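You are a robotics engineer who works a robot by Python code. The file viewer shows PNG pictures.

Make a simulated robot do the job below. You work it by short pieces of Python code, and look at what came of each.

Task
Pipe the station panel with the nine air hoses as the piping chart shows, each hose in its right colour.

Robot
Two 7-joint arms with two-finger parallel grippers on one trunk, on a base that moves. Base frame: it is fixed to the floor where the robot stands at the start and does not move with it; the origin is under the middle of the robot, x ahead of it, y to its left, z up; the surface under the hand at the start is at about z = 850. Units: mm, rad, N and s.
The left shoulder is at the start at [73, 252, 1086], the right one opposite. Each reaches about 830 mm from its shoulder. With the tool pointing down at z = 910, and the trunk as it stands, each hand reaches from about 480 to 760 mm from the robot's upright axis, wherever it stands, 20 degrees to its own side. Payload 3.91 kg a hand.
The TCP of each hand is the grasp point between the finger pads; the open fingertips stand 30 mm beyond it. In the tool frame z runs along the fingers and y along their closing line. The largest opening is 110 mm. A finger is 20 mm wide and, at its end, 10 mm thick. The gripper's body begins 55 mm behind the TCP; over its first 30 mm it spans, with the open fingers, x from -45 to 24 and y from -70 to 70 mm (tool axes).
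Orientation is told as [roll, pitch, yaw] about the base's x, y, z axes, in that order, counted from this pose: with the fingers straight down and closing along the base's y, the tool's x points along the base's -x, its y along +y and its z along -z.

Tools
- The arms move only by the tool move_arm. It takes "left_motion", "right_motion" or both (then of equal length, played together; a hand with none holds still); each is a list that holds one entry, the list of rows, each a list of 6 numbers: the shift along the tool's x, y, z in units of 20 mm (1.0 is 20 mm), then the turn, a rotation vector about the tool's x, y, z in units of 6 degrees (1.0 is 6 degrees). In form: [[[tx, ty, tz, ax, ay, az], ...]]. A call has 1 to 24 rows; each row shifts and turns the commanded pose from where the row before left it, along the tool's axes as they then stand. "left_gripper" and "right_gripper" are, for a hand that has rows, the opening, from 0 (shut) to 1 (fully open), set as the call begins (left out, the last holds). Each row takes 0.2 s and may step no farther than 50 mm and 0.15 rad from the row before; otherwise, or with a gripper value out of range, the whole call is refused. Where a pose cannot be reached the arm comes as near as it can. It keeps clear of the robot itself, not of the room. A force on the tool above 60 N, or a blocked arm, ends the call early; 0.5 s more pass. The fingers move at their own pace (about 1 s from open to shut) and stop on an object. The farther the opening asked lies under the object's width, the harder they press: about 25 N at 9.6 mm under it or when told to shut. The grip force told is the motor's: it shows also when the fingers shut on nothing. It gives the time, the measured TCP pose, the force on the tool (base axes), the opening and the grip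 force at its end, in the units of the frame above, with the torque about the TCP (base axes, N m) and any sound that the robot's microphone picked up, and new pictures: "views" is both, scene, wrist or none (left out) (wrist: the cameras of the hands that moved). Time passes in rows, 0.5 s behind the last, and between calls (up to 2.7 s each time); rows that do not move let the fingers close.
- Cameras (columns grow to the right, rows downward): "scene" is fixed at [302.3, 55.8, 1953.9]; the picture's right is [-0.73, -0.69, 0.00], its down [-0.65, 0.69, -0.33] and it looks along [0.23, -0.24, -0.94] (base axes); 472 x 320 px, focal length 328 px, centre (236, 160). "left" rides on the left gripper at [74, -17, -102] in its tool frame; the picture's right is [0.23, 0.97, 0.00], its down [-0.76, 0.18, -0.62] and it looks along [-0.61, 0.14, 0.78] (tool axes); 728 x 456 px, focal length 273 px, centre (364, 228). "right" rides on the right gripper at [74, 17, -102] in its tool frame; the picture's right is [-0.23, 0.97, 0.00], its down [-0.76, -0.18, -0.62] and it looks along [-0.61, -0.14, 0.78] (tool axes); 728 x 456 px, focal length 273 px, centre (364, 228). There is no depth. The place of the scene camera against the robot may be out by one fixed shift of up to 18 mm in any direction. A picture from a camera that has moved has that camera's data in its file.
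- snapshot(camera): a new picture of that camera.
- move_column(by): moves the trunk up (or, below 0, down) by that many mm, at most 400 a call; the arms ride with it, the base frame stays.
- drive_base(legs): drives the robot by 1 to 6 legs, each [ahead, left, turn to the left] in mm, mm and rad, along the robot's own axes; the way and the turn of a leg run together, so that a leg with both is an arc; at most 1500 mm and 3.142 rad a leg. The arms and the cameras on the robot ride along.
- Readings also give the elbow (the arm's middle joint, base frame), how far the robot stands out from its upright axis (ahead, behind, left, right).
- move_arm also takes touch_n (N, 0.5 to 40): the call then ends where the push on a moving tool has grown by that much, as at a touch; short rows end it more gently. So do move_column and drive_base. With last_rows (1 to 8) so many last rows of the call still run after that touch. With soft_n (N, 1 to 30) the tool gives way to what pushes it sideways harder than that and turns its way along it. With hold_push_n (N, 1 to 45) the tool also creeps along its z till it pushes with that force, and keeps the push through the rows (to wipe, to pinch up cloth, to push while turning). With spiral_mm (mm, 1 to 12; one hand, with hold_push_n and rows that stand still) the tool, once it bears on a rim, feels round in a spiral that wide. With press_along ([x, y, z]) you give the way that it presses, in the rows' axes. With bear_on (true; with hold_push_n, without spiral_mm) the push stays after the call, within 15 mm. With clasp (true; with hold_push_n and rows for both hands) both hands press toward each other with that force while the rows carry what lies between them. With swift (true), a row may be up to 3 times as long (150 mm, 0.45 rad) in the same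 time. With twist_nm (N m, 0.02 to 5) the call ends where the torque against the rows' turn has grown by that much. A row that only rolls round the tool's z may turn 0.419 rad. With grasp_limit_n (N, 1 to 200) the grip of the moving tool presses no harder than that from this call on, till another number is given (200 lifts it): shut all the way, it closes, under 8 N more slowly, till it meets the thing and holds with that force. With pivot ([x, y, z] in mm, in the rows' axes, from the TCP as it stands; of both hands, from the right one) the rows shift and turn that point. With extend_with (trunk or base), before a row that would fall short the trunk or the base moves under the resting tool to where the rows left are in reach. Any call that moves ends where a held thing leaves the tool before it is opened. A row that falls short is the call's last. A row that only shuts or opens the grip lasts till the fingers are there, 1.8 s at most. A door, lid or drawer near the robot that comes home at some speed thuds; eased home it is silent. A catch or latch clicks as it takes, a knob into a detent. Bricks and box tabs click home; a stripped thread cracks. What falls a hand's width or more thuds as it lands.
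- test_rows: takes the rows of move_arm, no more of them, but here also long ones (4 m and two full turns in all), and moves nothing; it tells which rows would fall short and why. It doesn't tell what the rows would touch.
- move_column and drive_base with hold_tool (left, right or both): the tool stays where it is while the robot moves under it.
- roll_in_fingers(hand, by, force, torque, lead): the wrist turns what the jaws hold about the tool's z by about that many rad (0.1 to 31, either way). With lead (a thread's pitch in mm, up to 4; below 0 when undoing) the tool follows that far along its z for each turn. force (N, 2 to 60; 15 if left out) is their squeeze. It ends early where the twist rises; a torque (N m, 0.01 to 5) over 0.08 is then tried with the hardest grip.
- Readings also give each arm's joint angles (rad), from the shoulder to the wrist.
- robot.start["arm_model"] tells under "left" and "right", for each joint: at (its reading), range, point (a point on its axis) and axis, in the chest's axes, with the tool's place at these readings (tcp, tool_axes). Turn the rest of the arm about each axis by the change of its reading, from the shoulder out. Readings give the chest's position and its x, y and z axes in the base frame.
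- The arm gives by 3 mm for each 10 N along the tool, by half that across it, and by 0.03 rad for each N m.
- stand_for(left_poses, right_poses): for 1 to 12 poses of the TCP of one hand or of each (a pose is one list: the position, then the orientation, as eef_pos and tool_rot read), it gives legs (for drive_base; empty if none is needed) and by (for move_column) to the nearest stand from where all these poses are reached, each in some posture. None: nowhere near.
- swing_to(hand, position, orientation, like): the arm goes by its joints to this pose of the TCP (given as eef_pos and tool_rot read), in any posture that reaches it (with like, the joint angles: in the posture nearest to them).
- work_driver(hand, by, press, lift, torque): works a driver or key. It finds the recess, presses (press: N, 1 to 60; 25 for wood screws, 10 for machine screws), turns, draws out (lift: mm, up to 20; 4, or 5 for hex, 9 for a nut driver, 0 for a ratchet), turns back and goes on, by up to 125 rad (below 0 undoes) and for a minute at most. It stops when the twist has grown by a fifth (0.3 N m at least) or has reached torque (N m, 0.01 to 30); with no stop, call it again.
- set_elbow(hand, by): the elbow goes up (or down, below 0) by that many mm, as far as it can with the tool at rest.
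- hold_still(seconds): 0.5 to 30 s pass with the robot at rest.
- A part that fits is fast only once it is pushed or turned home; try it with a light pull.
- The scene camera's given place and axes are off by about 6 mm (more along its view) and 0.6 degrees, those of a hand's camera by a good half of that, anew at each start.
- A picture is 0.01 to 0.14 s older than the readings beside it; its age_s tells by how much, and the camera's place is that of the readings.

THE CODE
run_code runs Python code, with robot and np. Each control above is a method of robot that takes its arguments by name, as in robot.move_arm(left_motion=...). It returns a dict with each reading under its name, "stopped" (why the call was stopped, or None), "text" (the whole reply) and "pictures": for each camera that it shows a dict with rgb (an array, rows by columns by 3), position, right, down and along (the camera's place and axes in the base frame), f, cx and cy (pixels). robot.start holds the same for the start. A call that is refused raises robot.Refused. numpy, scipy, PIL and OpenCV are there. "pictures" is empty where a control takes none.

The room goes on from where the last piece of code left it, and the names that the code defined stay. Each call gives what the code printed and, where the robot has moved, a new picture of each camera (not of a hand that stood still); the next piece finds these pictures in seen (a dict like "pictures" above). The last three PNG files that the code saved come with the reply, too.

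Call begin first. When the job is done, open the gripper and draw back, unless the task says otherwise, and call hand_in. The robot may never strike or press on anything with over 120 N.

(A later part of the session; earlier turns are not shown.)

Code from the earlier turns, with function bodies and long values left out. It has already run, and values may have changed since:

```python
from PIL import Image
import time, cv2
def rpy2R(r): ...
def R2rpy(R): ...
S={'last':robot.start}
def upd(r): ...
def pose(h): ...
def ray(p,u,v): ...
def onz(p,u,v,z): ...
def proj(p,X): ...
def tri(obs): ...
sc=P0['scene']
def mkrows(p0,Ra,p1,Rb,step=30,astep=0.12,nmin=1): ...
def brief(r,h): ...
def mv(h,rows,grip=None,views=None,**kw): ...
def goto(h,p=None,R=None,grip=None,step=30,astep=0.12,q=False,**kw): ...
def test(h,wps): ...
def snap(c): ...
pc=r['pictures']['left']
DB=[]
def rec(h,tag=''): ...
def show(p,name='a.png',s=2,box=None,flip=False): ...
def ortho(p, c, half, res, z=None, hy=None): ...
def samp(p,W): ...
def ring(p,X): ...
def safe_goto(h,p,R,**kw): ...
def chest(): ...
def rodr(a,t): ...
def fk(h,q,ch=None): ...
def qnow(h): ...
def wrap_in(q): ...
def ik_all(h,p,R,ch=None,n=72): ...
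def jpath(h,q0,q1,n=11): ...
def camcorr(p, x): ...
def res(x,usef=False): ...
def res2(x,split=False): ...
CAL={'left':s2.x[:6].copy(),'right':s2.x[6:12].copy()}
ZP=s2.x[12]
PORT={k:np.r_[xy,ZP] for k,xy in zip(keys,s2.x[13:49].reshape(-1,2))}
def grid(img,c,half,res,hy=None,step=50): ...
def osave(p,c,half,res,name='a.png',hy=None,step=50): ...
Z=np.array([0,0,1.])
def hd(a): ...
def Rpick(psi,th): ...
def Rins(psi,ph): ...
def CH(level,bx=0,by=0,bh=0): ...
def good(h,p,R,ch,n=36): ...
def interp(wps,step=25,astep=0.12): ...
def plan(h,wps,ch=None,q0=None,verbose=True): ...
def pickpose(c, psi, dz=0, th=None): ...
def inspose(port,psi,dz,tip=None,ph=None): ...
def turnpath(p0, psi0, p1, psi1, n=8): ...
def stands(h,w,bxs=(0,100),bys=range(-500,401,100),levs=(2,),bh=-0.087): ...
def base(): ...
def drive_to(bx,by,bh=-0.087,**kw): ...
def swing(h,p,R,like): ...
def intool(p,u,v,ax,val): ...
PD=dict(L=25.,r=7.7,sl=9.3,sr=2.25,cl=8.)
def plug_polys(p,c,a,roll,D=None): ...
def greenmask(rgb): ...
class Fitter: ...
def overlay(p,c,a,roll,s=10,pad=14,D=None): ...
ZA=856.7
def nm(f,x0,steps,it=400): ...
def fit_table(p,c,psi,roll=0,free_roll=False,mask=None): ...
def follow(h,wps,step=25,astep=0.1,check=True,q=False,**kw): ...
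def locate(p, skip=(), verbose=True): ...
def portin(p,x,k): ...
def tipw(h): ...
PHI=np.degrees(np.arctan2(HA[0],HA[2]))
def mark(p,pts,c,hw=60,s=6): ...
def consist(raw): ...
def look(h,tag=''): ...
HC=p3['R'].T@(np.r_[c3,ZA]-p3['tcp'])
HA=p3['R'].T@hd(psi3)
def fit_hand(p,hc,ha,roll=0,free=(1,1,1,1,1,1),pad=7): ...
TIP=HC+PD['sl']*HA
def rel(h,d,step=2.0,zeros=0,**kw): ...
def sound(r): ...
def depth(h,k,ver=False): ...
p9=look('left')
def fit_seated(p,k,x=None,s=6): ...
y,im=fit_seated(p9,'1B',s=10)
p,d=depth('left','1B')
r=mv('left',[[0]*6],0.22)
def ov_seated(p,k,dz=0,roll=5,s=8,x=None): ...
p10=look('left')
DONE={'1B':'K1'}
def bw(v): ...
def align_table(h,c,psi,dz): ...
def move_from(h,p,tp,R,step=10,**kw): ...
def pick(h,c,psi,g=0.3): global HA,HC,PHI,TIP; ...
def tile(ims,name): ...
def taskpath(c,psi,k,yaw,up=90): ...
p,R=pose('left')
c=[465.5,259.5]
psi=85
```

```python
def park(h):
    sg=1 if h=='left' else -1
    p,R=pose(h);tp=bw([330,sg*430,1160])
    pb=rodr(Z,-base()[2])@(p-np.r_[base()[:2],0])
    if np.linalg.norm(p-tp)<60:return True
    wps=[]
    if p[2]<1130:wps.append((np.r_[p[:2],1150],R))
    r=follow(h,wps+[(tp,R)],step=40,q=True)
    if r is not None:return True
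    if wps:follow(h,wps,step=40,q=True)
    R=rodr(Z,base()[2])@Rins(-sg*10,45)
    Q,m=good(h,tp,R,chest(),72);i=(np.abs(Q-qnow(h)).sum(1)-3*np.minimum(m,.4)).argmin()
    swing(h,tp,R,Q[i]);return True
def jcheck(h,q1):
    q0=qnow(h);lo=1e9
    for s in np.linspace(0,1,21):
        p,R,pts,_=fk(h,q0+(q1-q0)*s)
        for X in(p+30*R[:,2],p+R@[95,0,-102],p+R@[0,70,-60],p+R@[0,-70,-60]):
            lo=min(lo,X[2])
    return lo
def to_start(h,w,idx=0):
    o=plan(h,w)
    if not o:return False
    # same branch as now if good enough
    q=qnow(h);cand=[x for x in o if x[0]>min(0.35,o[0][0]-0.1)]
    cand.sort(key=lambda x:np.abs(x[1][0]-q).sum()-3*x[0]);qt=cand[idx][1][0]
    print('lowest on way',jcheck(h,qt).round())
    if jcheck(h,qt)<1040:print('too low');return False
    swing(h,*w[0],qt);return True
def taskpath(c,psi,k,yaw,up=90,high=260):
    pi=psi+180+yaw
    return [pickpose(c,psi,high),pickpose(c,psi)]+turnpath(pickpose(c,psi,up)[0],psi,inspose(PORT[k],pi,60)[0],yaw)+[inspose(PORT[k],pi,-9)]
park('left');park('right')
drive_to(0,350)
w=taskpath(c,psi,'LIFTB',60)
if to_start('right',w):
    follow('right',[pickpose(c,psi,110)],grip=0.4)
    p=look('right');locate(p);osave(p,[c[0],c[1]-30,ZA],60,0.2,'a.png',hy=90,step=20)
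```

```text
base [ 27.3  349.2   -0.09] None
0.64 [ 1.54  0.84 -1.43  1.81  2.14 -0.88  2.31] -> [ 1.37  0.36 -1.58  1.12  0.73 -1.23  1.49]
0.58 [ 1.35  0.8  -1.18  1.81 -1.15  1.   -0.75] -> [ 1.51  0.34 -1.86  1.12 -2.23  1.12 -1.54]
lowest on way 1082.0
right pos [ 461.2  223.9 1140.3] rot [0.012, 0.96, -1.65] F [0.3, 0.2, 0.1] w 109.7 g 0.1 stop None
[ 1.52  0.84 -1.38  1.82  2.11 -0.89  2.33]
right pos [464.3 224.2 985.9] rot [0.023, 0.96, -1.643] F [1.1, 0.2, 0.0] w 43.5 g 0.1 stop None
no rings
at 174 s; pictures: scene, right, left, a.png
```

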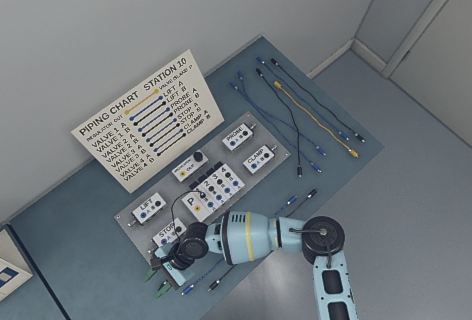

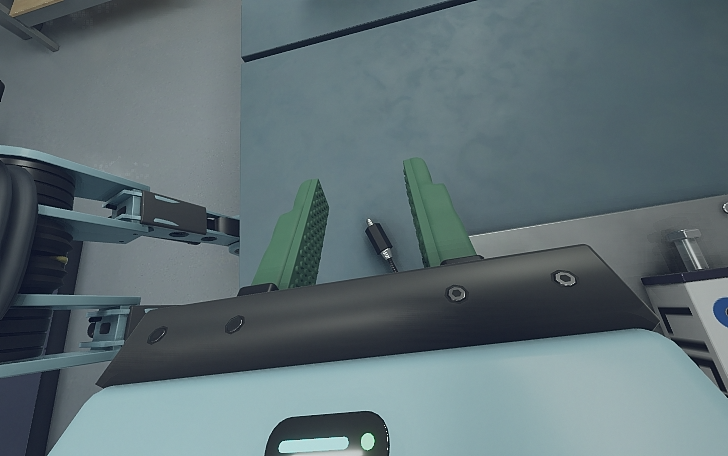

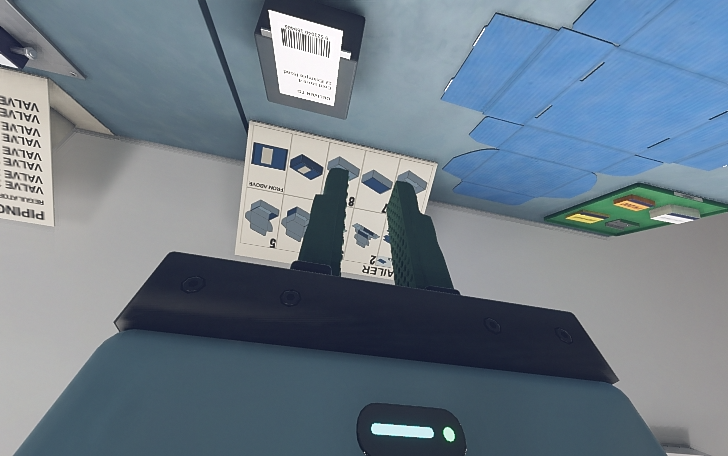

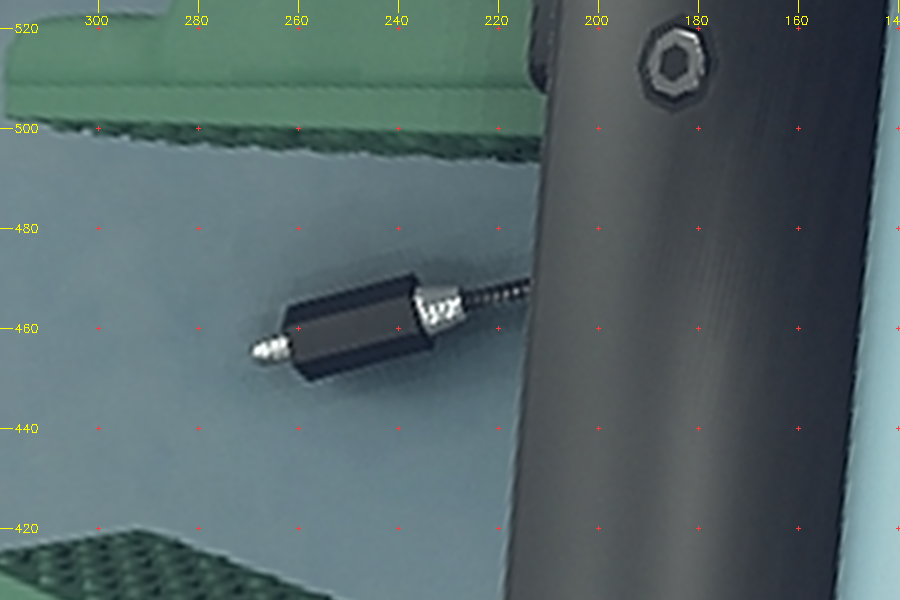

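```python
PY=np.radians(-5.15);RP=rodr(Z,PY)
def pf(X): return np.array(X)@RP
A_,B_=consist(DB[0]),consist(DB[1])
BOX={}
for n,p_,pts in [('island',A_,[(530,104),(944,258),(851,435)]),('CLAMP',A_,[(408,90),(405,221),(132,137)]),('PROBE',A_,[(168,282),(404,348),(181,372)]),('REG',A_,[(558,434),(762,488),(738,546),(546,499)]),('STOP',B_,[(671,191),(908,277),(858,380),(640,315)]),('LIFT',B_,[(612,428),(805,483),(777,547),(593,507)])]:
    U=np.array([pf(onz(p_,u/2,v/2,ZP)) for u,v in pts]);BOX[n]=np.array([[*U.min(0)[:2],850],[*U.max(0)[:2],ZP]]);print(n,BOX[n].ravel())
for n,sg in(('CLAMP',-1),('PROBE',-1),('STOP',1),('LIFT',1)):
    b=BOX[n];um=b[:,0].mean();v0=b[0,1] if sg<0 else b[1,1]
    BOX[n+'rod']=np.array([[um-9,min(v0,v0+sg*36),850],[um+9,max(v0,v0+sg*36),884]])
kn,_=tri([(A_,581/2,495/2),(B_,168/2,444/2)]);print('knob',kn);k_=pf(kn);BOX['knob']=np.array([[k_[0]-15,k_[1]-15,850],[k_[0]+15,k_[1]+15,kn[2]]])
b=BOX['island'];BOX['coils']=np.array([[b[1,0],b[0,1],850],[b[1,0]+20,b[1,1]-40,888]])
print(pf(onz(B_,1022/2,235/2,856)),pf(onz(A_,141/2,381/2,856)))
BOX['plate']=np.array([[*pf(onz(B_,1022/2,235/2,856))[:1],pf(onz(A_,141/2,381/2,856))[1],850],[pf(onz(A_,141/2,381/2,856))[0],pf(onz(B_,1022/2,235/2,856))[1],856.5]])
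pcq=camcorr(dict(pc,R=rpy2R([0.005,-0.949,-0.009])),CAL['left'])
print('chart',pf(onz(pcq,545,38,850)),pf(tri([(pcq,445,229),(sc,215/3,395/3)])[0]))
def gpts(h,w=25):
    P=[];sg=-1 if h=='left' else 1
    def box(x,y,z,st=6):
        g=np.stack(np.meshgrid(*[np.linspace(a,b,max(2,int((b-a)/st)+1)) for a,b in(x,y,z)]),-1).reshape(-1,3);return g
    F=np.vstack([box((-10,10),yy,zz) for s in(1,-1) for yy,zz in((sorted((s*w/2,s*(w/2+10))),(8,30)),(sorted((s*w/2,s*(w/2+16))),(-55,8)))])
    B=np.vstack([box((-45,24),(-56,56),(-85,-55),8),box((-48,35),(-66,66),(-135,-85),10),box((-55,55),(-55,55),(-245,-135),14)])
    cc=np.array([74+.61*14,sg*17,-102-.78*14]);sp=np.random.RandomState(0).randn(150,3);sp/=np.linalg.norm(sp,axis=1)[:,None]
    return {'finger':F,'body':B,'cam':cc+sp*30}
def clear(h,p,R,w=25,skip=(),show_=True):
    B=dict(BOX)
    for k in DONE:
        if k not in skip:u=pf(PORT[k]);B['plug'+k]=np.array([u-[7.5,7.5,0],u+[7.5,7.5,36]])
    out={}
    for part,G in gpts(h,w).items():
        U=pf(p+G@R.T);best=(1e9,'')
        for n,b in B.items():
            d=np.maximum(b[0]-U,U-b[1]);dd=np.where((d>0).any(1),np.linalg.norm(np.maximum(d,0),axis=1),d.max(1)).min()
            if dd<best[0]:best=(round(float(dd),1),n)
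        cn=np.array([-0.81,0,0.586]);dch=((U-[CHU,0,850])@cn);ins=(U[:,1]>-250)&(U[:,1]<195)&(U[:,2]<1130)
        if ins.any() and dch[ins].min()<best[0]:best=(round(float(dch[ins].min()),1),'chart')
        if part!='finger' and U[:,2].min()-850<best[0]:best=(round(float(U[:,2].min()-850),1),'table')
        out[part]=best
    return out
CHU=720
c,psi,f=fit_table(p,[457,260],103);print(c,psi,f)
for ps in(103,97,92,88):print(ps,clear('right',*pickpose(c,ps),33))
print(clear('right',*inspose(PORT['LIFTB'],-35,-9.4,TIP,PHI)))
```

```text
island [ 506.11 -117.38  850.    605.46   69.91  892.56]
CLAMP [ 516.47 -266.96  850.    567.88 -162.79  892.56]
PROBE [ 628.01 -268.4   850.    676.18 -162.93  892.56]
REG [654.36 -83.2  850.   701.85  37.2  892.56]
STOP [518.15 117.59 850.   568.32 219.63 892.56]
LIFT [626.44 117.81 850.   676.82 221.5  892.56]
knob [ 669.93 -123.21  911.62]
[490.65 275.55 856.  ] [ 717.17 -322.46  856.  ]
chart [750.98 192.62 850.  ] [ 882.93  178.82 1113.96]
[456.85 259.9 ] 103.95097251244391 24.3868636422626
103 {'finger': (18.4, 'plate'), 'body': (-7.5, 'STOP'), 'cam': (94.8, 'STOP')}
97 {'finger': (20.9, 'plate'), 'body': (-6.0, 'STOP'), 'cam': (98.4, 'STOP')}
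92 {'finger': (23.3, 'plate'), 'body': (3.4, 'STOP'), 'cam': (102.0, 'STOP')}
88 {'finger': (25.4, 'plate'), 'body': (12.8, 'STOP'), 'cam': (104.5, 'STOP')}
{'finger': (3.8, 'LIFT'), 'body': (65.5, 'STOP'), 'cam': (50.1, 'STOP')}
at 174 s; pictures: none, as the robot has not moved
```

```python
CHU=748
import inspect
def clear(h,p,R,w=25,skip=()):
    B=dict(BOX)
    for k in DONE:
        if k not in skip:u=pf(PORT[k]);B['plug'+k]=np.array([u-[7.5,7.5,0],u+[7.5,7.5,36]])
    out={}
    for part,G in gpts(h,w).items():
        U=pf(p+G@R.T);best=(1e9,'')
        for n,b in B.items():
            d=np.maximum(b[0]-U,U-b[1]);dd=np.where((d>0).any(1),np.linalg.norm(np.maximum(d,0),axis=1),d.max(1)).min()
            if dd<best[0]:best=(round(float(dd),1),n)
        dch=((U-[CHU,0,850])@np.array([-0.894,0,0.449]));ins=(U[:,1]>-250)&(U[:,1]<205)&(U[:,2]<1130)
        if ins.any() and dch[ins].min()<best[0]:best=(round(float(dch[ins].min()),1),'chart')
        if part!='finger' and U[:,2].min()-850<best[0]:best=(round(float(U[:,2].min()-850),1),'table')
        out[part]=best
    return out
def pick(h,c,psi,g=0.3,gpsi=None):
    global TIP,PHI,HC,HA
    def eff(c,psi):
        if gpsi is None:return c,psi
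        return np.array(c)+16*(hd(gpsi)-hd(psi))[:2],gpsi
    p=look(h);c,psi,f=fit_table(p,c,psi);print('fit',c,round(psi,1),round(f,1),clear(h,*pickpose(*eff(c,psi)),g*110))
    ims=[overlay(p,np.r_[c,ZA],hd(psi),0,s=4)]
    r=move_from(h,p,*pickpose(*eff(c,psi),19),step=5,grip=g,touch_n=4)
    if r['stopped']:print('STOP',r['stopped']);tile(ims,'a.png');return
    p=look(h);c,psi,f=fit_table(p,c,psi);print('fit',c,round(psi,1),round(f,1))
    r=move_from(h,p,*pickpose(*eff(c,psi),4),step=3,touch_n=4)
    if r['stopped']:print('STOP',r['stopped']);tile(ims,'a.png');return
    r=rel(h,[0,0,-9],step=0.8,touch_n=3)
    p=look(h);c,psi,f=fit_table(p,c,psi);hc=p['R'].T@(np.r_[c,ZA]-p['tcp']);print('touch',bool(r['stopped']),'z',p['tcp'][2].round(1),'hc',hc,round(psi,1))
    tp,R=pickpose(*eff(c,psi))
    if p['tcp'][2]>tp[2]+3:print('too high');tile(ims,'a.png');return
    tp[2]=p['tcp'][2]+0.3
    if np.linalg.norm(tp-p['tcp'])>1.2:move_from(h,p,tp,R,step=1)
    r=mv(h,[[0]*6],0)
    c,psi=eff(c,psi)
    p=look(h);c,psi,f=fit_table(p,c,psi);HC=p['R'].T@(np.r_[c,ZA]-p['tcp']);HA=p['R'].T@hd(psi)
    print('width',S['last'][h+'_gripper_width'],S['last'][h+'_finger_force'],'HC',HC,HA)
    r=rel(h,[0,0,35],step=8,touch_n=6)
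    p=look(h);x,f,im=fit_hand(p,HC,HA);print('in hand',x,round(f,1),r['stopped']);ims.append(im)
    HC=(HC+x[:3])/2 if np.linalg.norm(HC-x[:3])<1.2 else x[:3]
    PHI=x[3];HA=np.array([np.sin(np.radians(PHI)),0,np.cos(np.radians(PHI))]);TIP=HC+PD['sl']*HA
    S['c'],S['psi']=c,psi
    tile(ims,'a.png');return True
follow('right',[pickpose(np.array(c)+[4,0],90,50)],step=10,touch_n=4)
pick('right',c,psi,gpsi=90)
```

```text
right pos [460.5 224.1 925. ] rot [-0.02, 0.96, -1.585] F [0.0, 0.1, -1.1] w 43.5 g 0.1 stop None
fit [456.79 259.57] 104.5 24.7 {'finger': (20.6, 'plate'), 'body': (4.2, 'STOP'), 'cam': (101.5, 'STOP')}
fit [455.34 260.7 ] 104.6 24.6
touch True z 879.7 hc [ 1.4  -3.34 42.01] 104.6
too high
at 184 s; pictures: scene, right, a.png
```

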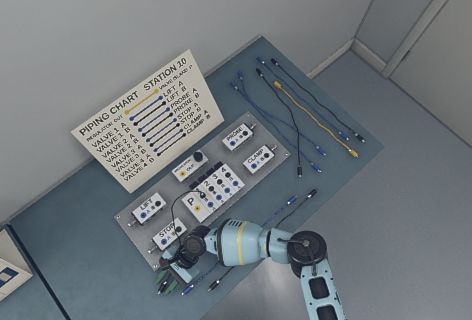

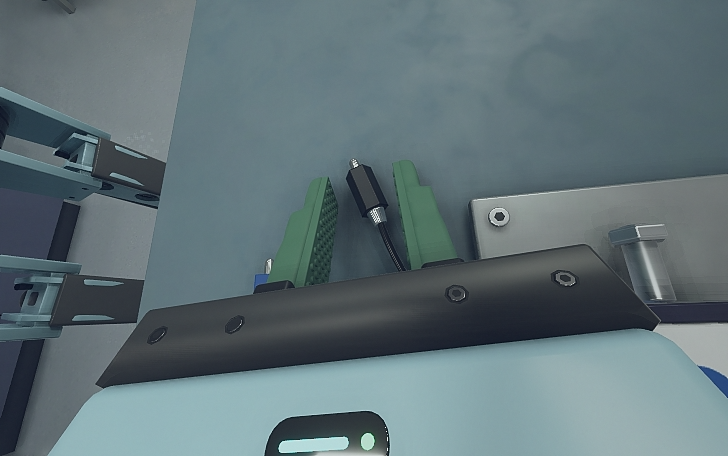

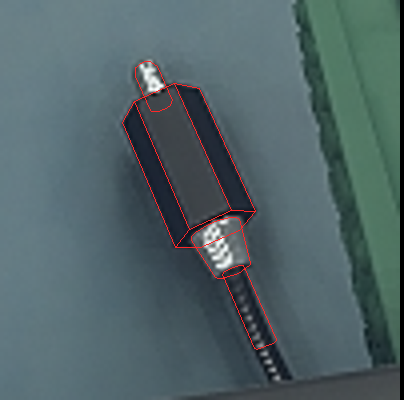

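```python
def ft(h,n=4):
    F=[];T=[]
    for i in range(n):
        r=upd(robot.hold_still(seconds=0.5));F.append(r[h+'_mean force']);T.append(r[h+'_ft_torque'])
    return np.mean(F,0),np.mean(T,0)
F0,T0=ft('right');print(F0,T0,pose('right')[0])
rel('right',[0,0,-2.5],step=0.5,touch_n=6);print(S['last']['stopped'])
F1,T1=ft('right');print(F1,T1,pose('right')[0])
p=look('right');print(p['tcp']);show(p,'a.png',6,(240,140,480,310))
```

```text
[0.15 0.07 0.19] [-0.04 -0.   -0.01] [459.7 223.4 879.2]
None
[0.11 0.12 0.14] [-0.01  0.01 -0.01] [458.  224.6 877.6]
[458.71 224.41 877.68]
at 190 s; pictures: scene, a.png
```

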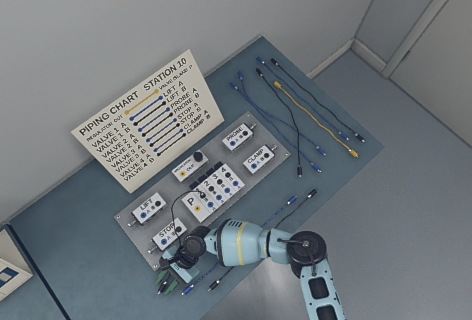

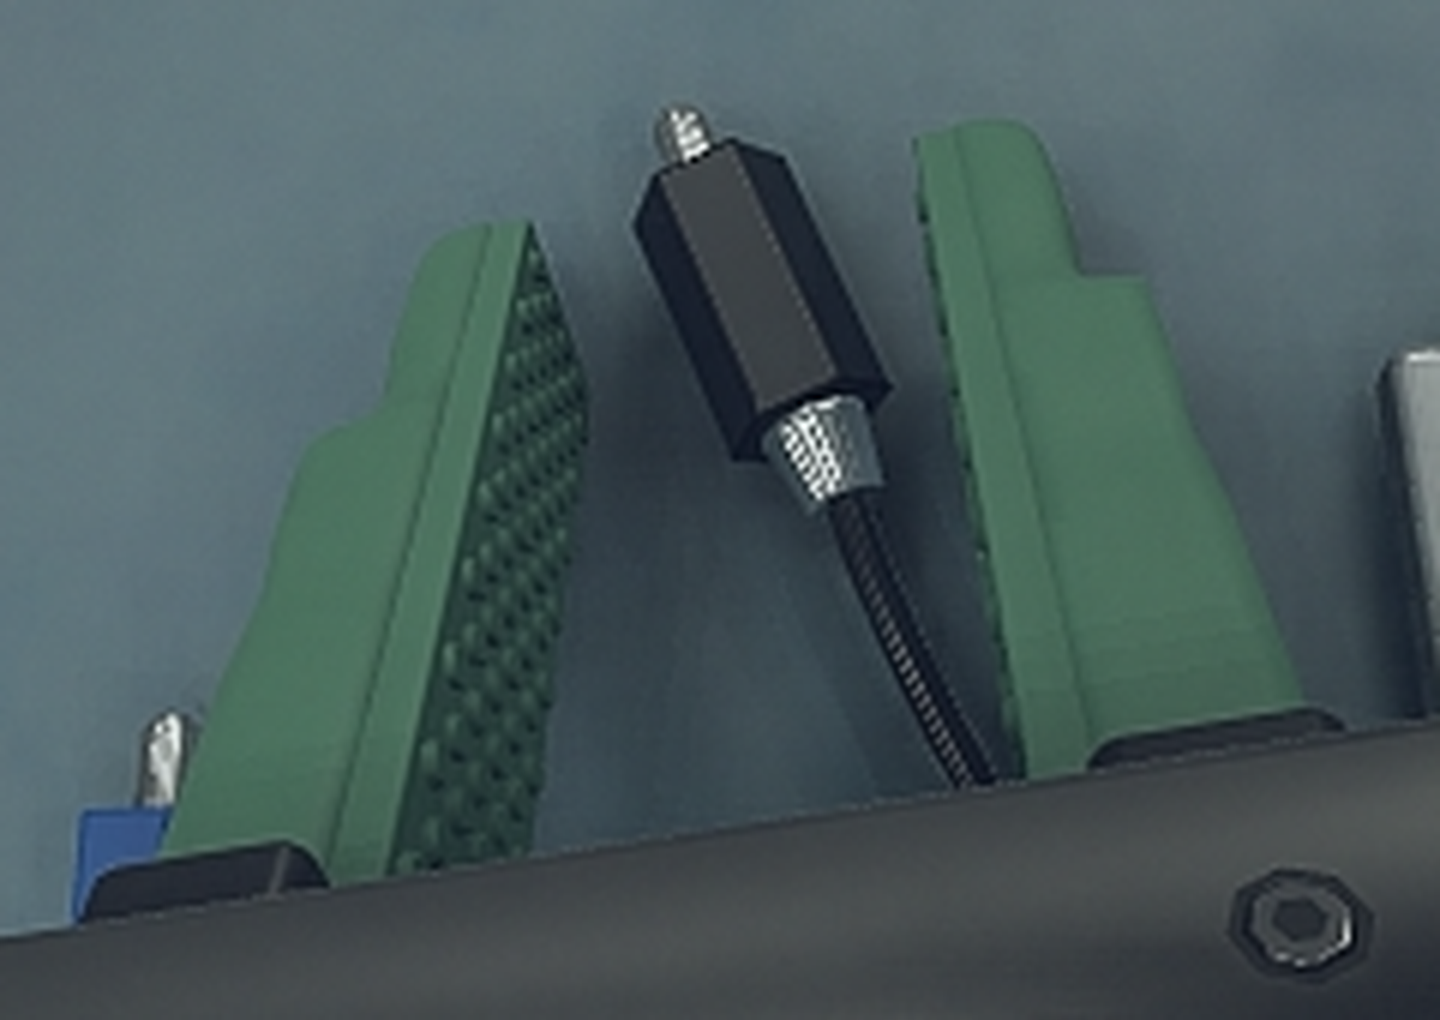

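```python
def touchdown(h,zmin):
    for i in range(8):
        r=rel(h,[0,0,-1.2],step=0.6,zeros=3,touch_n=8);F=r.get(h+'_mean force',r[h+'_ft_force'])
        if F[2]>1.3 or r['stopped']:return F
        if r[h+'_eef_pos'][2]<zmin:return None
def grasp(h,c,psi,gpsi=None,ims=None):
    global TIP,PHI,HC,HA
    ims=ims or []
    def eff(c,psi):
        if gpsi is None:return c,psi
        return np.array(c)+16*(hd(gpsi)-hd(psi))[:2],gpsi
    F=touchdown(h,pickpose(c,psi)[0][2]-3.5)
    p=look(h);c,psi,f=fit_table(p,c,psi);hc=p['R'].T@(np.r_[c,ZA]-p['tcp']);print('touch',F,'z',p['tcp'][2].round(1),'hc',hc,round(psi,1))
    tp,R=pickpose(*eff(c,psi))
    if p['tcp'][2]>tp[2]+2.5:print('too high');tile(ims or [p['rgb']],'a.png');return
    tp[2]=p['tcp'][2]+(0.5*F[2]+0.1 if F else 0)
    move_from(h,p,tp,R,step=1)
    r=mv(h,[[0]*6],0)
    c,psi=eff(c,psi)
    p=look(h);c,psi,f=fit_table(p,c,psi);HC=p['R'].T@(np.r_[c,ZA]-p['tcp']);HA=p['R'].T@hd(psi)
    print('width',S['last'][h+'_gripper_width'],S['last'][h+'_finger_force'],'HC',HC,HA)
    r=rel(h,[0,0,35],step=8,touch_n=7)
    p=look(h);x,f,im=fit_hand(p,HC,HA);print('in hand',x,round(f,1),r['stopped']);ims.append(im)
    HC=(HC+x[:3])/2 if np.linalg.norm(HC-x[:3])<1.2 else x[:3]
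    PHI=x[3];HA=np.array([np.sin(np.radians(PHI)),0,np.cos(np.radians(PHI))]);TIP=HC+PD['sl']*HA
    S['c'],S['psi']=c,psi
    tile(ims,'a.png');return True
def pick(h,c,psi,g=0.3,gpsi=None):
    def eff(c,psi):
        if gpsi is None:return c,psi
        return np.array(c)+16*(hd(gpsi)-hd(psi))[:2],gpsi
    p=look(h);c,psi,f=fit_table(p,c,psi);print('fit',c,round(psi,1),round(f,1),clear(h,*pickpose(*eff(c,psi)),g*110))
    ims=[overlay(p,np.r_[c,ZA],hd(psi),0,s=4)]
    r=move_from(h,p,*pickpose(*eff(c,psi),19),step=5,grip=g,touch_n=6)
    if r['stopped']:print('STOP',r['stopped']);tile(ims,'a.png');return
    p=look(h);c,psi,f=fit_table(p,c,psi);print('fit',c,round(psi,1),round(f,1))
    r=move_from(h,p,*pickpose(*eff(c,psi),3),step=3,touch_n=6)
    if r['stopped']:print('STOP',r['stopped']);tile(ims,'a.png');return
    return grasp(h,c,psi,gpsi,ims)
grasp('right',[455.3,260.7],104.6,90)
```

```text
touch [-0.4, -0.08, 1.88] z 876.2 hc [ 4.22 -3.31 40.03] 104.8
width 14.5 25.0 HC [ 4.58 -0.45 41.41] [ 0.57 -0.    0.82]
in hand [ 5.   -0.35 40.21 33.76  0.08  1.01] 33.6 None
at 198 s; pictures: scene, right, a.png
```

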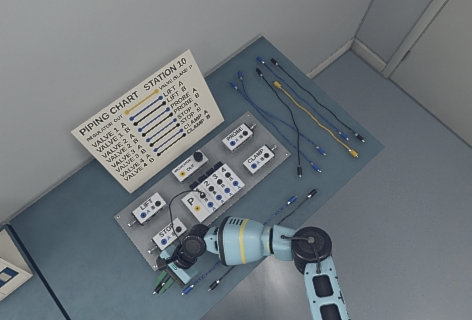

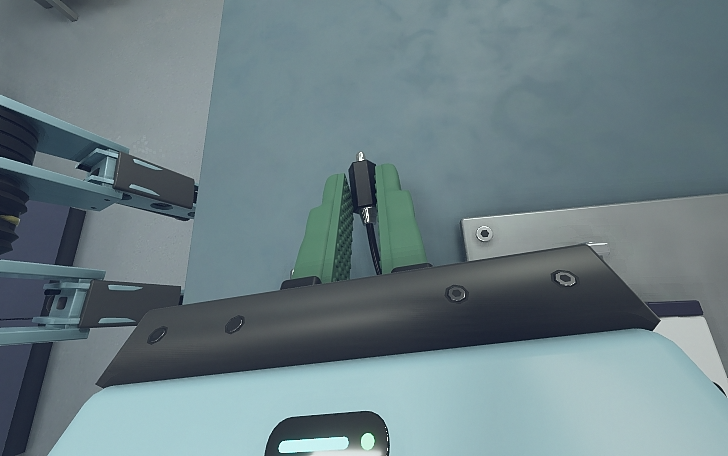

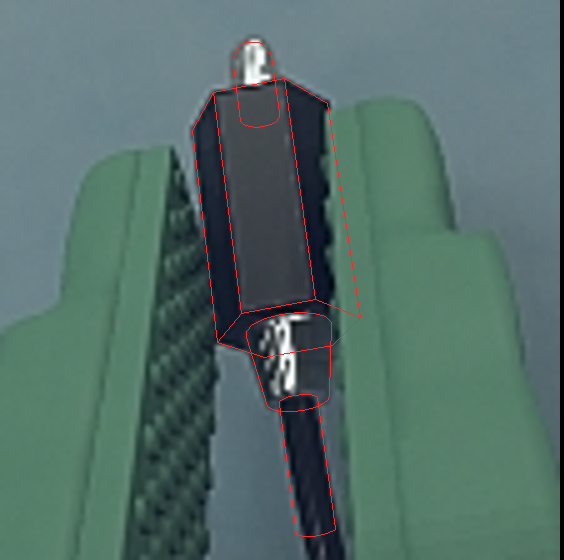

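```python
def carry(h,k,yaw,via=None,up=110,dz=55,shift=(0,0),dry=False):
    c,psi=S['c'],S['psi'];p,R=pose(h)
    psi=np.degrees(np.arctan2(R[1,2],R[0,2]));S['psi']=psi
    pi=psi+180+yaw
    p0=np.r_[p[:2]+np.array(shift),pickpose(c,psi,up)[0][2]];p1,R1=inspose(PORT[k],pi,dz,TIP,PHI)
    w=turnpath(p0,psi,p1,yaw);w[-1]=(p1,R1)
    if via is not None:
        n=len(w)-1;w=[(pp+np.array(via)*np.sin(np.pi*i/n),RR) for i,(pp,RR) in enumerate(w)]
    cl=[min(v for v in clear(h,pp,RR,15).values()) for pp,RR in w];print('min clearance',min(cl),'ins',clear(h,*inspose(PORT[k],pi,-9.4,TIP,PHI),25),'psi',round((pi+180)%360-180))
    if dry or min(cl)[0]<5:return None
    S['pi']=pi
    return follow(h,w,touch_n=7)
def sceneview(name='b.png',box=(100,110,340,300),s=4):show(snap('scene'),name,s,box)
r=carry('right','LIFTB',60,shift=(15,-35))
p=look('right');show(p,'a.png',2,(0,0,728,300),flip=True);sceneview()
```

```text
min clearance (64.3, 'STOP') ins {'finger': (5.7, 'LIFT'), 'body': (68.6, 'STOP'), 'cam': (54.3, 'STOP')} psi -30
right pos [642.   87.4 990.4] rot [-0.001, -0.588, -0.523] F [0.0, -0.9, -0.3] w 14.5 g 24.6 stop None
at 211 s; pictures: scene, right, a.png, b.png
```

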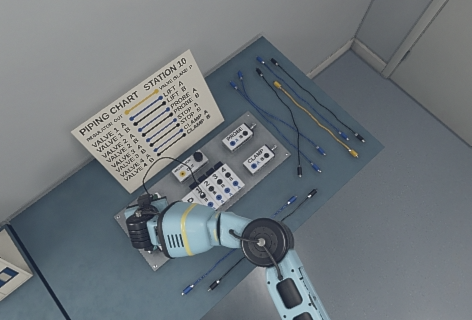

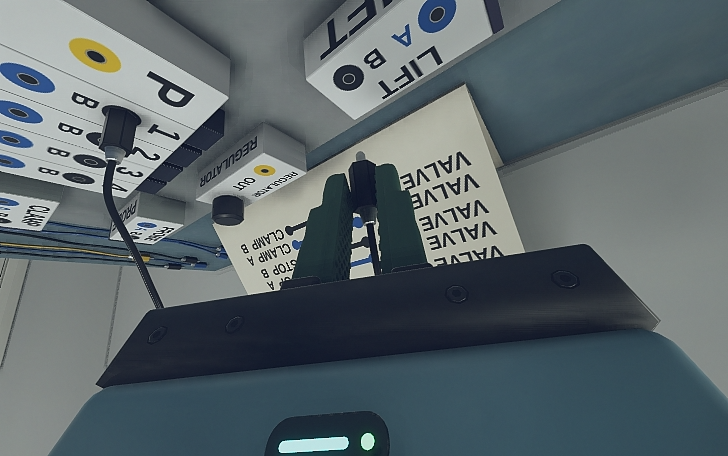

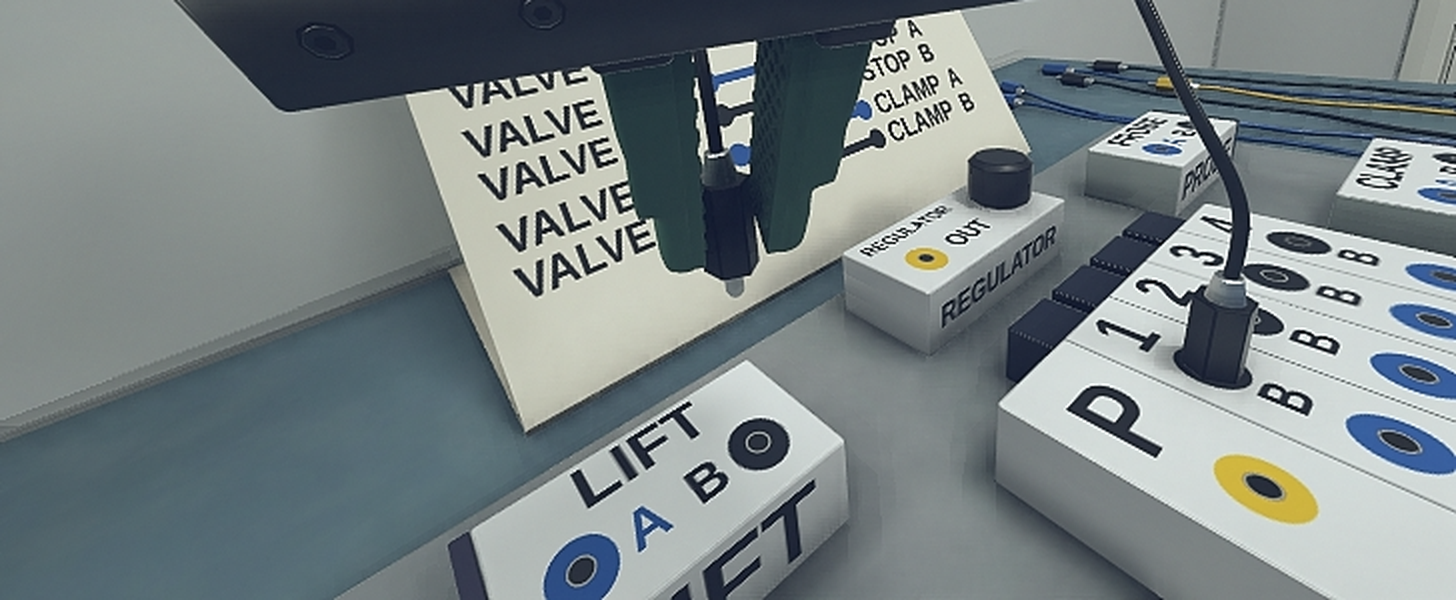

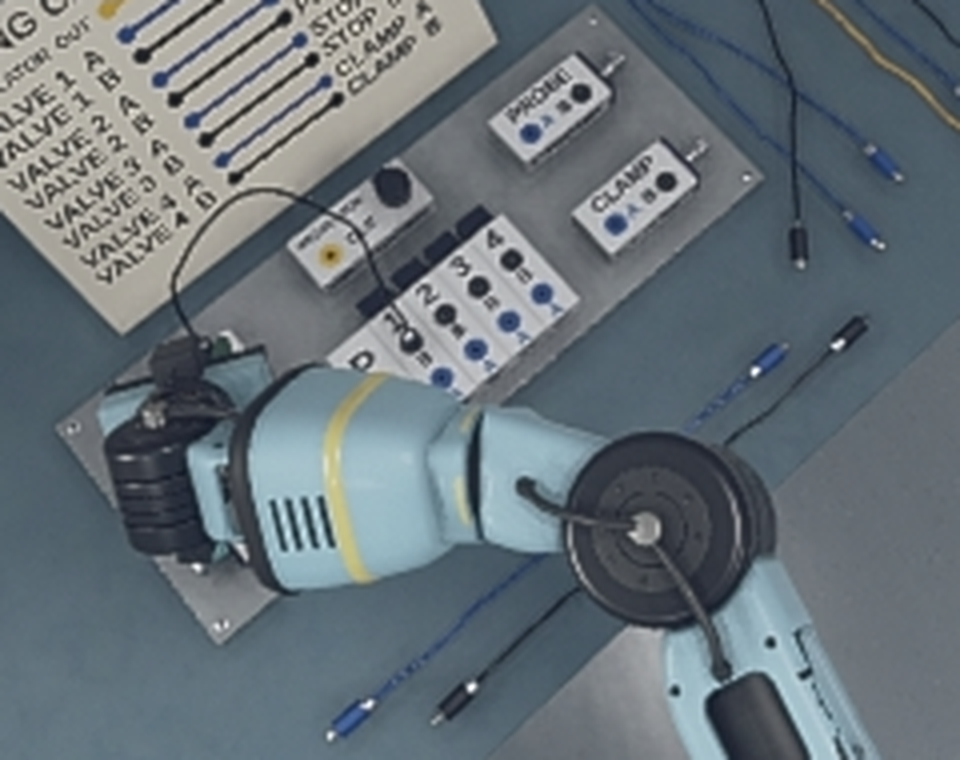

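```python
def err(h,k,seat=False,ver=False):
    p=look(h);x=locate(p,skip=(k,) if seat else (),verbose=ver)
    if x is None:x=S.get('x',np.zeros(6))
    else:S['x']=x
    P_=portin(p,x,k);return p,p['tcp']+p['R']@TIP-P_,P_
def approach(h,k):
    p,d,P_=err(h,k,ver=True)
    tp,R=inspose(P_,S['pi'],15,TIP,PHI);r=move_from(h,p,tp,R,step=5,touch_n=6)
    if r['stopped']:print('STOP',r['stopped']);return
    p,d,P_=err(h,k,ver=True);print('d',d)
    r=rel(h,np.array([0,0,5])-d,step=2.5,zeros=1,touch_n=6)
    if r['stopped']:print('STOP',r['stopped']);return
    for i in range(3):
        p,d,P_=err(h,k,ver=(i==0));print('d',d)
        if np.linalg.norm(d[:2])<0.6:break
        rel(h,[-d[0],-d[1],0],zeros=1)
    t=p['tcp']+p['R']@TIP;S['ims']=[mark(p,[t,np.r_[t[:2],P_[2]]],t,40,5)[::-1,::-1]];S['d']=d
    tile(S['ims'],'a.png');return True
def press(h,k):
    d=S['d'];heard=[]
    def st(dz,**kw):
        r=rel(h,[0,0,dz],step=1,zeros=3,**kw);F=np.array(r.get(h+'_mean force',r[h+'_ft_force']));heard.extend(sound(r))
        p,d,P_=err(h,k,seat=True);print('dz',round(dz,1),'F',F,'d',d,sound(r),r['stopped'] or '');return p,d,F
    p,d,F=st(-d[2]-5,touch_n=12)
    if d[2]>-1.3 and F[2]>5:
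        print('MISSED?');S['ims'].append(mark(p,[],p['tcp']+p['R']@TIP,40,5)[::-1,::-1]);tile(S['ims'],'a.png');rel(h,[0,0,9]);return
    p,d,F=st(-8,touch_n=22)
    for i in range(5):
        if (heard and F[2]>14.5) or F[2]>24:break
        p,d,F=st(-3,touch_n=15)
    S['ims'].append(mark(p,[],p['tcp']+p['R']@TIP,40,5)[::-1,::-1]);tile(S['ims'],'a.png')
    S['F']=F
    return bool(heard)
def release(h,k,name,back=70,g=0.22):
    F=S['F']
    for i in range(4):
        if F[2]<2.5:break
        r=rel(h,[0,0,min(6,(F[2]-0.5)*0.42)],zeros=3);F=np.array(r[h+'_mean force'])
    p,d,P_=err(h,k,seat=True);print('unloaded',F,d)
    mv(h,[[0]*6],g);DONE[k]=name
    p,R=pose(h);r=follow(h,[(p-R[:,2]*back,R)],step=10,touch_n=5)
    p=look(h);x=locate(p,skip=(k,),verbose=False)
    S['ims'].append(ov_seated(p,k,roll=S['pi']+5,s=5,x=S['x'] if x is None else x));tile(S['ims'],'a.png')
if approach('right','LIFTB') and press('right','LIFTB'):release('right','LIFTB','K1')
```

```text
rings ['P', '1A', '4B', 'LIFTB', 'OUT', 'PROBEA'] d [-0.35  1.48  0.22] rot [0.001, -0.0014, -0.0002] rms 0.03
rings ['P', 'LIFTB', 'OUT', 'PROBEA', 'LIFTA'] d [ 0.74  1.04 -0.29] rot [0.0004, -0.0011, 0.0011] rms 0.03
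d [-0.09  0.3  15.29]
rings ['P', 'LIFTB', 'OUT', 'LIFTA'] d [ 0.26  1.61 -0.09] rot [-0.0002, -0.0002, -0.0003] rms 0.01
d [ 0.11 -0.18  5.5 ]
dz -10.5 F [-0.35 -0.51  5.8 ] d [ 0.47 -0.26 -3.3 ] [] 
dz -8 F [0.64 0.48 8.43] d [ 0.4  -0.19 -8.86] ['heard: snap'] 
dz -3 F [-0.29  0.29 13.72] d [ 0.39 -0.15 -9.17] [] 
dz -3 F [-1.52 -0.17 18.87] d [ 0.49 -0.12 -9.31] [] 
unloaded [3.19 0.04 2.36] [ 0.38 -0.08 -9.19]
right pos [605.2 107.6 984.9] rot [0.0, -0.591, -0.533] F [0.9, -0.6, -0.4] w 24.4 g 0.1 stop None
at 235 s; pictures: scene, right, left, a.png
```

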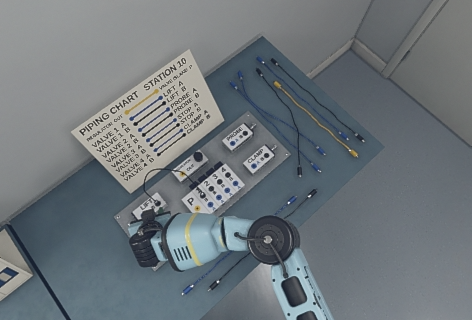

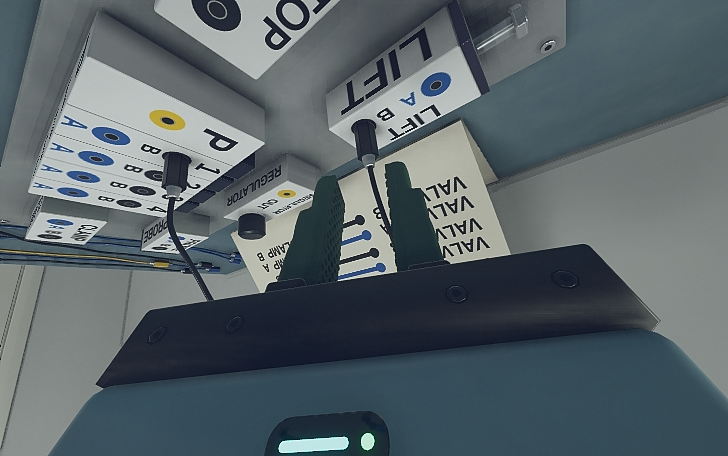

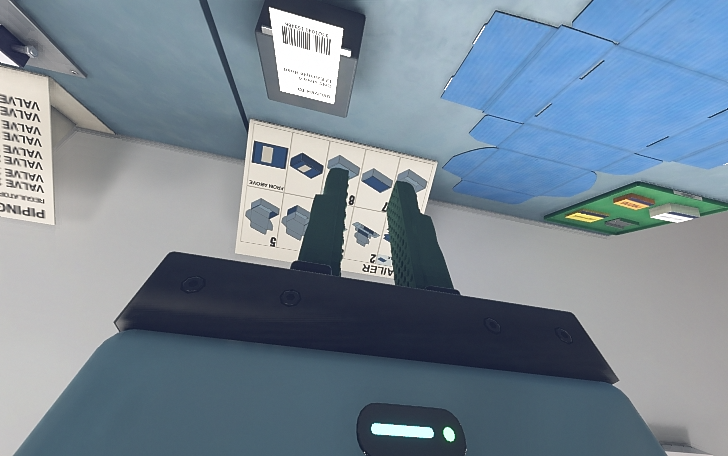

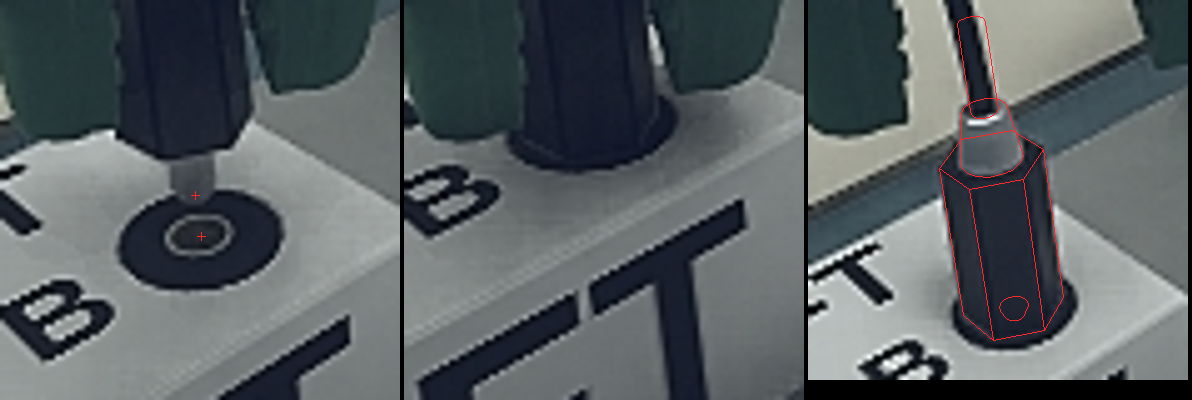

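```python
p,R=pose('right')
follow('right',[(p-R[:,2]*50+[-30,0,0],R),(np.array([430,60,1080]),Rins(-20,20))],touch_n=6)
p=look('right');show(p,'a.png',2,(0,0,728,300),flip=True);sceneview()
pA=p;sA=snap('scene')
```

```text
right pos [ 429.7   59.1 1081.6] rot [-0.004, -0.348, -0.34] F [0.2, 0.4, 1.3] w 24.4 g 0.1 stop None
at 246 s; pictures: scene, right, a.png, b.png
```

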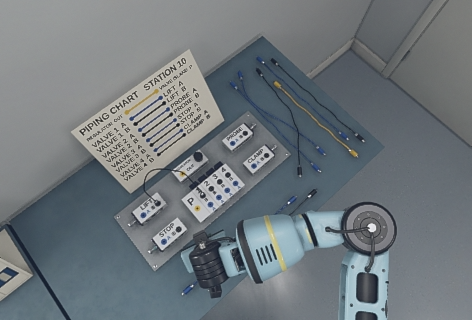

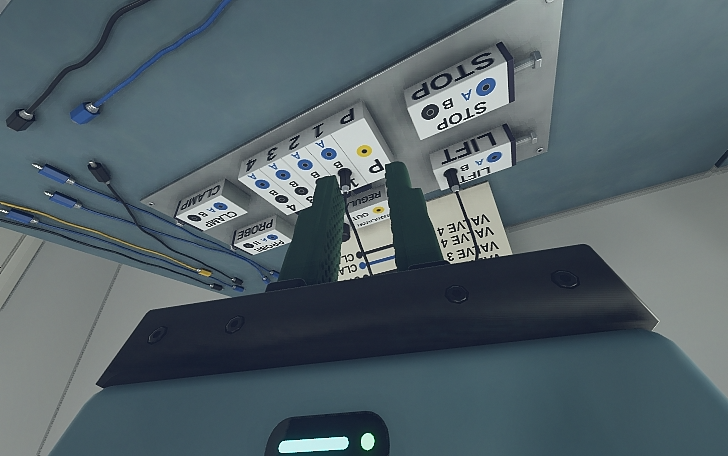

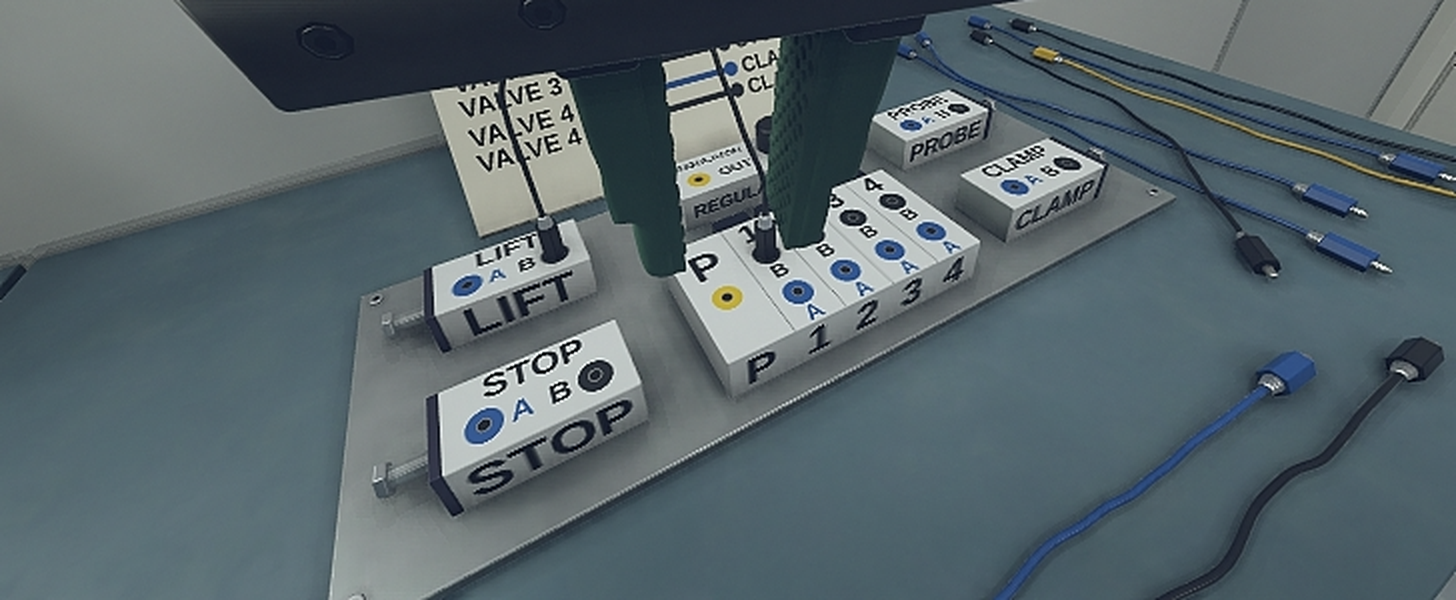

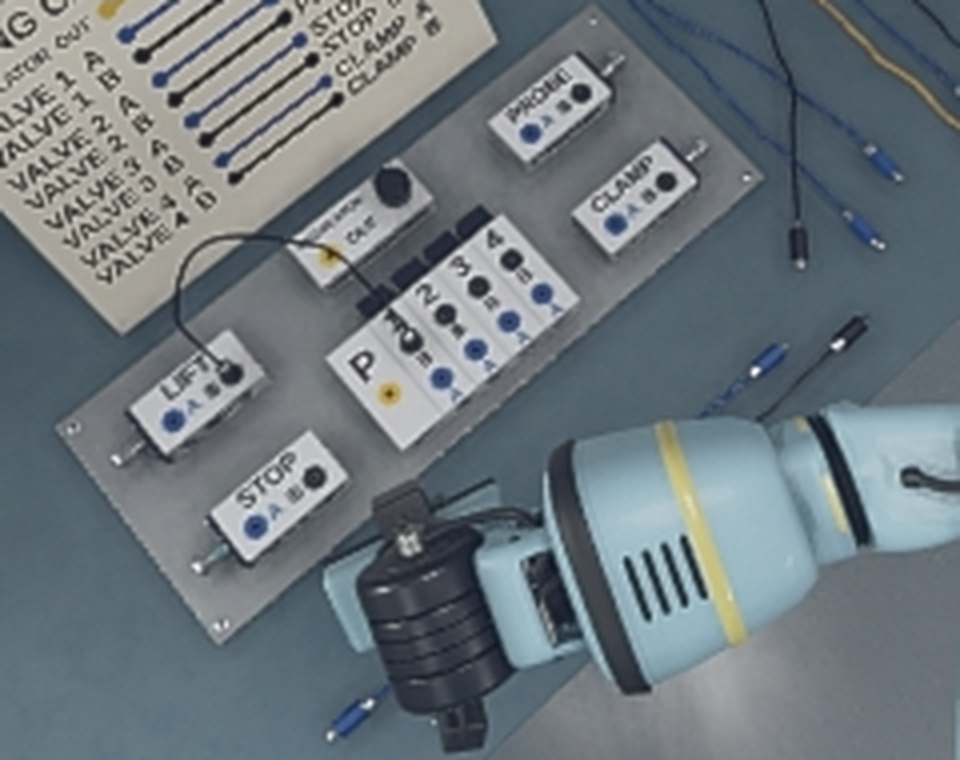

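```python
c=[288.5,-519.3];psi=177
w=[pickpose(c,psi,260),pickpose(c,psi),pickpose([370,-520],psi,200),pickpose([400,-480],160,400),pickpose([420,-170],90,400),pickpose([440,-20],90,150)]+turnpath(pickpose([440,-20],90,150)[0],90,inspose(PORT['P'],-15,60)[0],75)+[inspose(PORT['P'],-15,-9)]
for h in('right','left'):print(h,stands(h,w,bxs=(-50,0,50),bys=range(-500,301,100))[:4])
print(clear('right',*inspose(PORT['P'],-5,-9.4),25),clear('right',*inspose(PORT['P'],-25,-9.4),25))
```

```text
right []
left []
{'finger': (4.9, 'island'), 'body': (71.2, 'island'), 'cam': (92.9, 'table')} {'finger': (4.9, 'island'), 'body': (68.1, 'STOP'), 'cam': (92.9, 'table')}
at 246 s; pictures: none, as the robot has not moved
```

```python
for nm_,ww in(('pick',[pickpose(c,psi,150),pickpose(c,psi)]),('high',[pickpose(c,psi,260),pickpose(c,psi)]),('lift',[pickpose(c,psi),pickpose([370,-520],psi,150),pickpose([420,-480],110,280),pickpose([420,-400],90,400)]),('lay',w[4:])):
    for h in('right','left'):print(nm_,h,stands(h,ww,bxs=(-100,0,),bys=range(-900,301,100))[:3])
```

```text
pick right [(np.float64(0.28), 2, 0, -400, [1.8, 0.1, -2.3, 1.2, -0.5, 1.7, -2.4]), (np.float64(0.25), 2, 0, -300, [1.9, 0.4, -2.3, 1.3, -0.6, 1.8, -2.5]), (np.float64(0.24), 2, 0, 0, [1.7, -0.0, 2.0, 1.1, -2.6, -1.8, -0.9])]
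pick left [(np.float64(0.31), 2, 0, -600, [1.8, 0.2, -2.2, 1.3, -0.5, 1.7, -2.4]), (np.float64(0.26), 2, 0, -900, [1.8, -0.1, 2.3, 1.2, 0.5, 1.7, 2.4]), (np.float64(0.24), 2, 0, -700, [1.8, 0.5, -2.2, 1.4, -0.6, 1.8, -2.5])]
high right [(np.float64(0.22), 2, 0, 0, [2.1, 0.0, 2.3, 1.1, 0.1, 1.8, 2.4]), (np.float64(0.19), 2, 0, -400, [2.1, 0.1, -2.3, 1.3, -0.3, 1.8, -2.4]), (np.float64(0.17), 2, 0, -100, [2.1, -0.2, 2.4, 1.4, 0.2, 1.8, 2.4])]
high left [(np.float64(0.22), 2, 0, -600, [2.1, 0.2, -2.3, 1.4, -0.3, 1.8, -2.4]), (np.float64(0.19), 2, 0, -900, [2.1, -0.1, 2.3, 1.3, 0.3, 1.8, 2.4]), (np.float64(0.15), 2, 0, -700, [2.2, 0.4, -2.4, 1.4, -0.4, 1.8, -2.5])]
lift right [(np.float64(0.02), 2, 0, -300, [1.5, 0.3, -2.2, 1.0, -0.8, 1.7, -2.7]), (np.float64(-0.0), 2, 0, -200, [1.5, 0.4, -2.3, 1.0, 2.3, -1.7, 0.3])]
lift left []
lay right [(np.float64(0.51), 2, 0, 100, [2.2, 1.1, -1.9, 1.6, -0.4, 1.3, -1.2]), (np.float64(0.43), 2, 0, 200, [2.3, 1.1, -2.1, 1.4, -0.4, 1.6, -1.4]), (np.float64(0.39), 2, -100, 100, [1.8, 0.8, -1.3, 1.1, 2.4, -1.6, 1.9])]
lay left [(np.float64(0.1), 2, 0, -400, [2.6, 0.1, -2.5, 1.6, -1.1, 1.9, 2.5]), (np.float64(0.08), 2, -100, -400, [2.3, 0.0, -2.5, 1.1, -1.3, 1.9, 2.2]), (np.float64(0.07), 2, 0, -500, [2.6, 0.4, -2.5, 1.7, -1.4, 1.9, 2.4])]
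at 246 s; pictures: none, as the robot has not moved
```

```python
w=[pickpose(c,psi,200),pickpose(c,psi)]+turnpath(pickpose(c,psi,60)[0],psi,np.array([430,-520,1180.]),0)
for h in('right','left'):print(h,stands(h,w,bxs=(-50,0),bys=range(-900,301,50))[:5])
```

```text
right [(np.float64(0.25), 2, 0, -400, [1.9, 0.2, -2.3, 1.3, -0.4, 1.8, -2.4]), (np.float64(0.24), 2, 0, 0, [1.9, 0.0, 2.2, 1.1, 0.3, 1.7, 2.3]), (np.float64(0.23), 2, 0, -350, [1.9, 0.3, -2.3, 1.3, -0.5, 1.8, -2.4]), (np.float64(0.21), 2, 0, -300, [2.0, 0.4, -2.4, 1.4, -0.5, 1.8, -2.5]), (np.float64(0.18), 2, 0, -250, [2.0, 0.5, -2.4, 1.4, 2.6, -1.8, 0.6])]
left [(np.float64(0.28), 2, 0, -550, [1.9, 0.1, -2.2, 1.2, -0.4, 1.7, -2.3]), (np.float64(0.27), 2, 0, -600, [1.9, 0.3, -2.2, 1.3, -0.4, 1.7, -2.4]), (np.float64(0.25), 2, 0, -650, [2.0, 0.3, -2.3, 1.4, -0.4, 1.7, -2.4]), (np.float64(0.22), 2, 0, -700, [2.0, 0.5, -2.3, 1.4, -0.5, 1.8, -2.5]), (np.float64(0.17), 2, 0, -750, [2.0, 0.6, -2.3, 1.4, -0.6, 1.8, -2.5])]
at 246 s; pictures: none, as the robot has not moved
```

```python
park('right');drive_to(0,-370)
if to_start('right',w):
    follow('right',[pickpose(c,psi,50)],grip=0.4)
    p=look('right');c,psi,f=fit_table(p,c,psi);print(c,psi,f);Image.fromarray(overlay(p,np.r_[c,ZA],hd(psi),0,s=4)).save('a.png')
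```

```text
base [ -31.8  -361.9    -0.09] None
0.23 [ 1.95  0.21 -2.31  1.29 -0.42  1.77 -2.47] -> [ 2.28  0.51 -2.04  2.   -1.79  1.12 -1.64]
0.2 [ 1.91  0.24 -2.23  1.29  2.66 -1.8   0.72] -> [ 2.28  0.51 -2.04  2.    1.35 -1.12  1.5 ]
lowest on way 1058.0
right pos [ 323.2 -521.7 1084. ] rot [0.003, 0.943, -0.051] F [-0.2, -0.6, 1.0] w 24.4 g 0.0 stop None
[ 1.89  0.28 -2.15  1.31  2.61 -1.81  0.78]
right pos [ 324.8 -521.7  929.8] rot [-0.009, 0.955, -0.06] F [0.2, 0.2, 0.4] w 43.9 g 0.1 stop None
[ 287.14 -519.25] 176.29701079114363 22.104149576656372
at 262 s; pictures: scene, right, left, a.png
```

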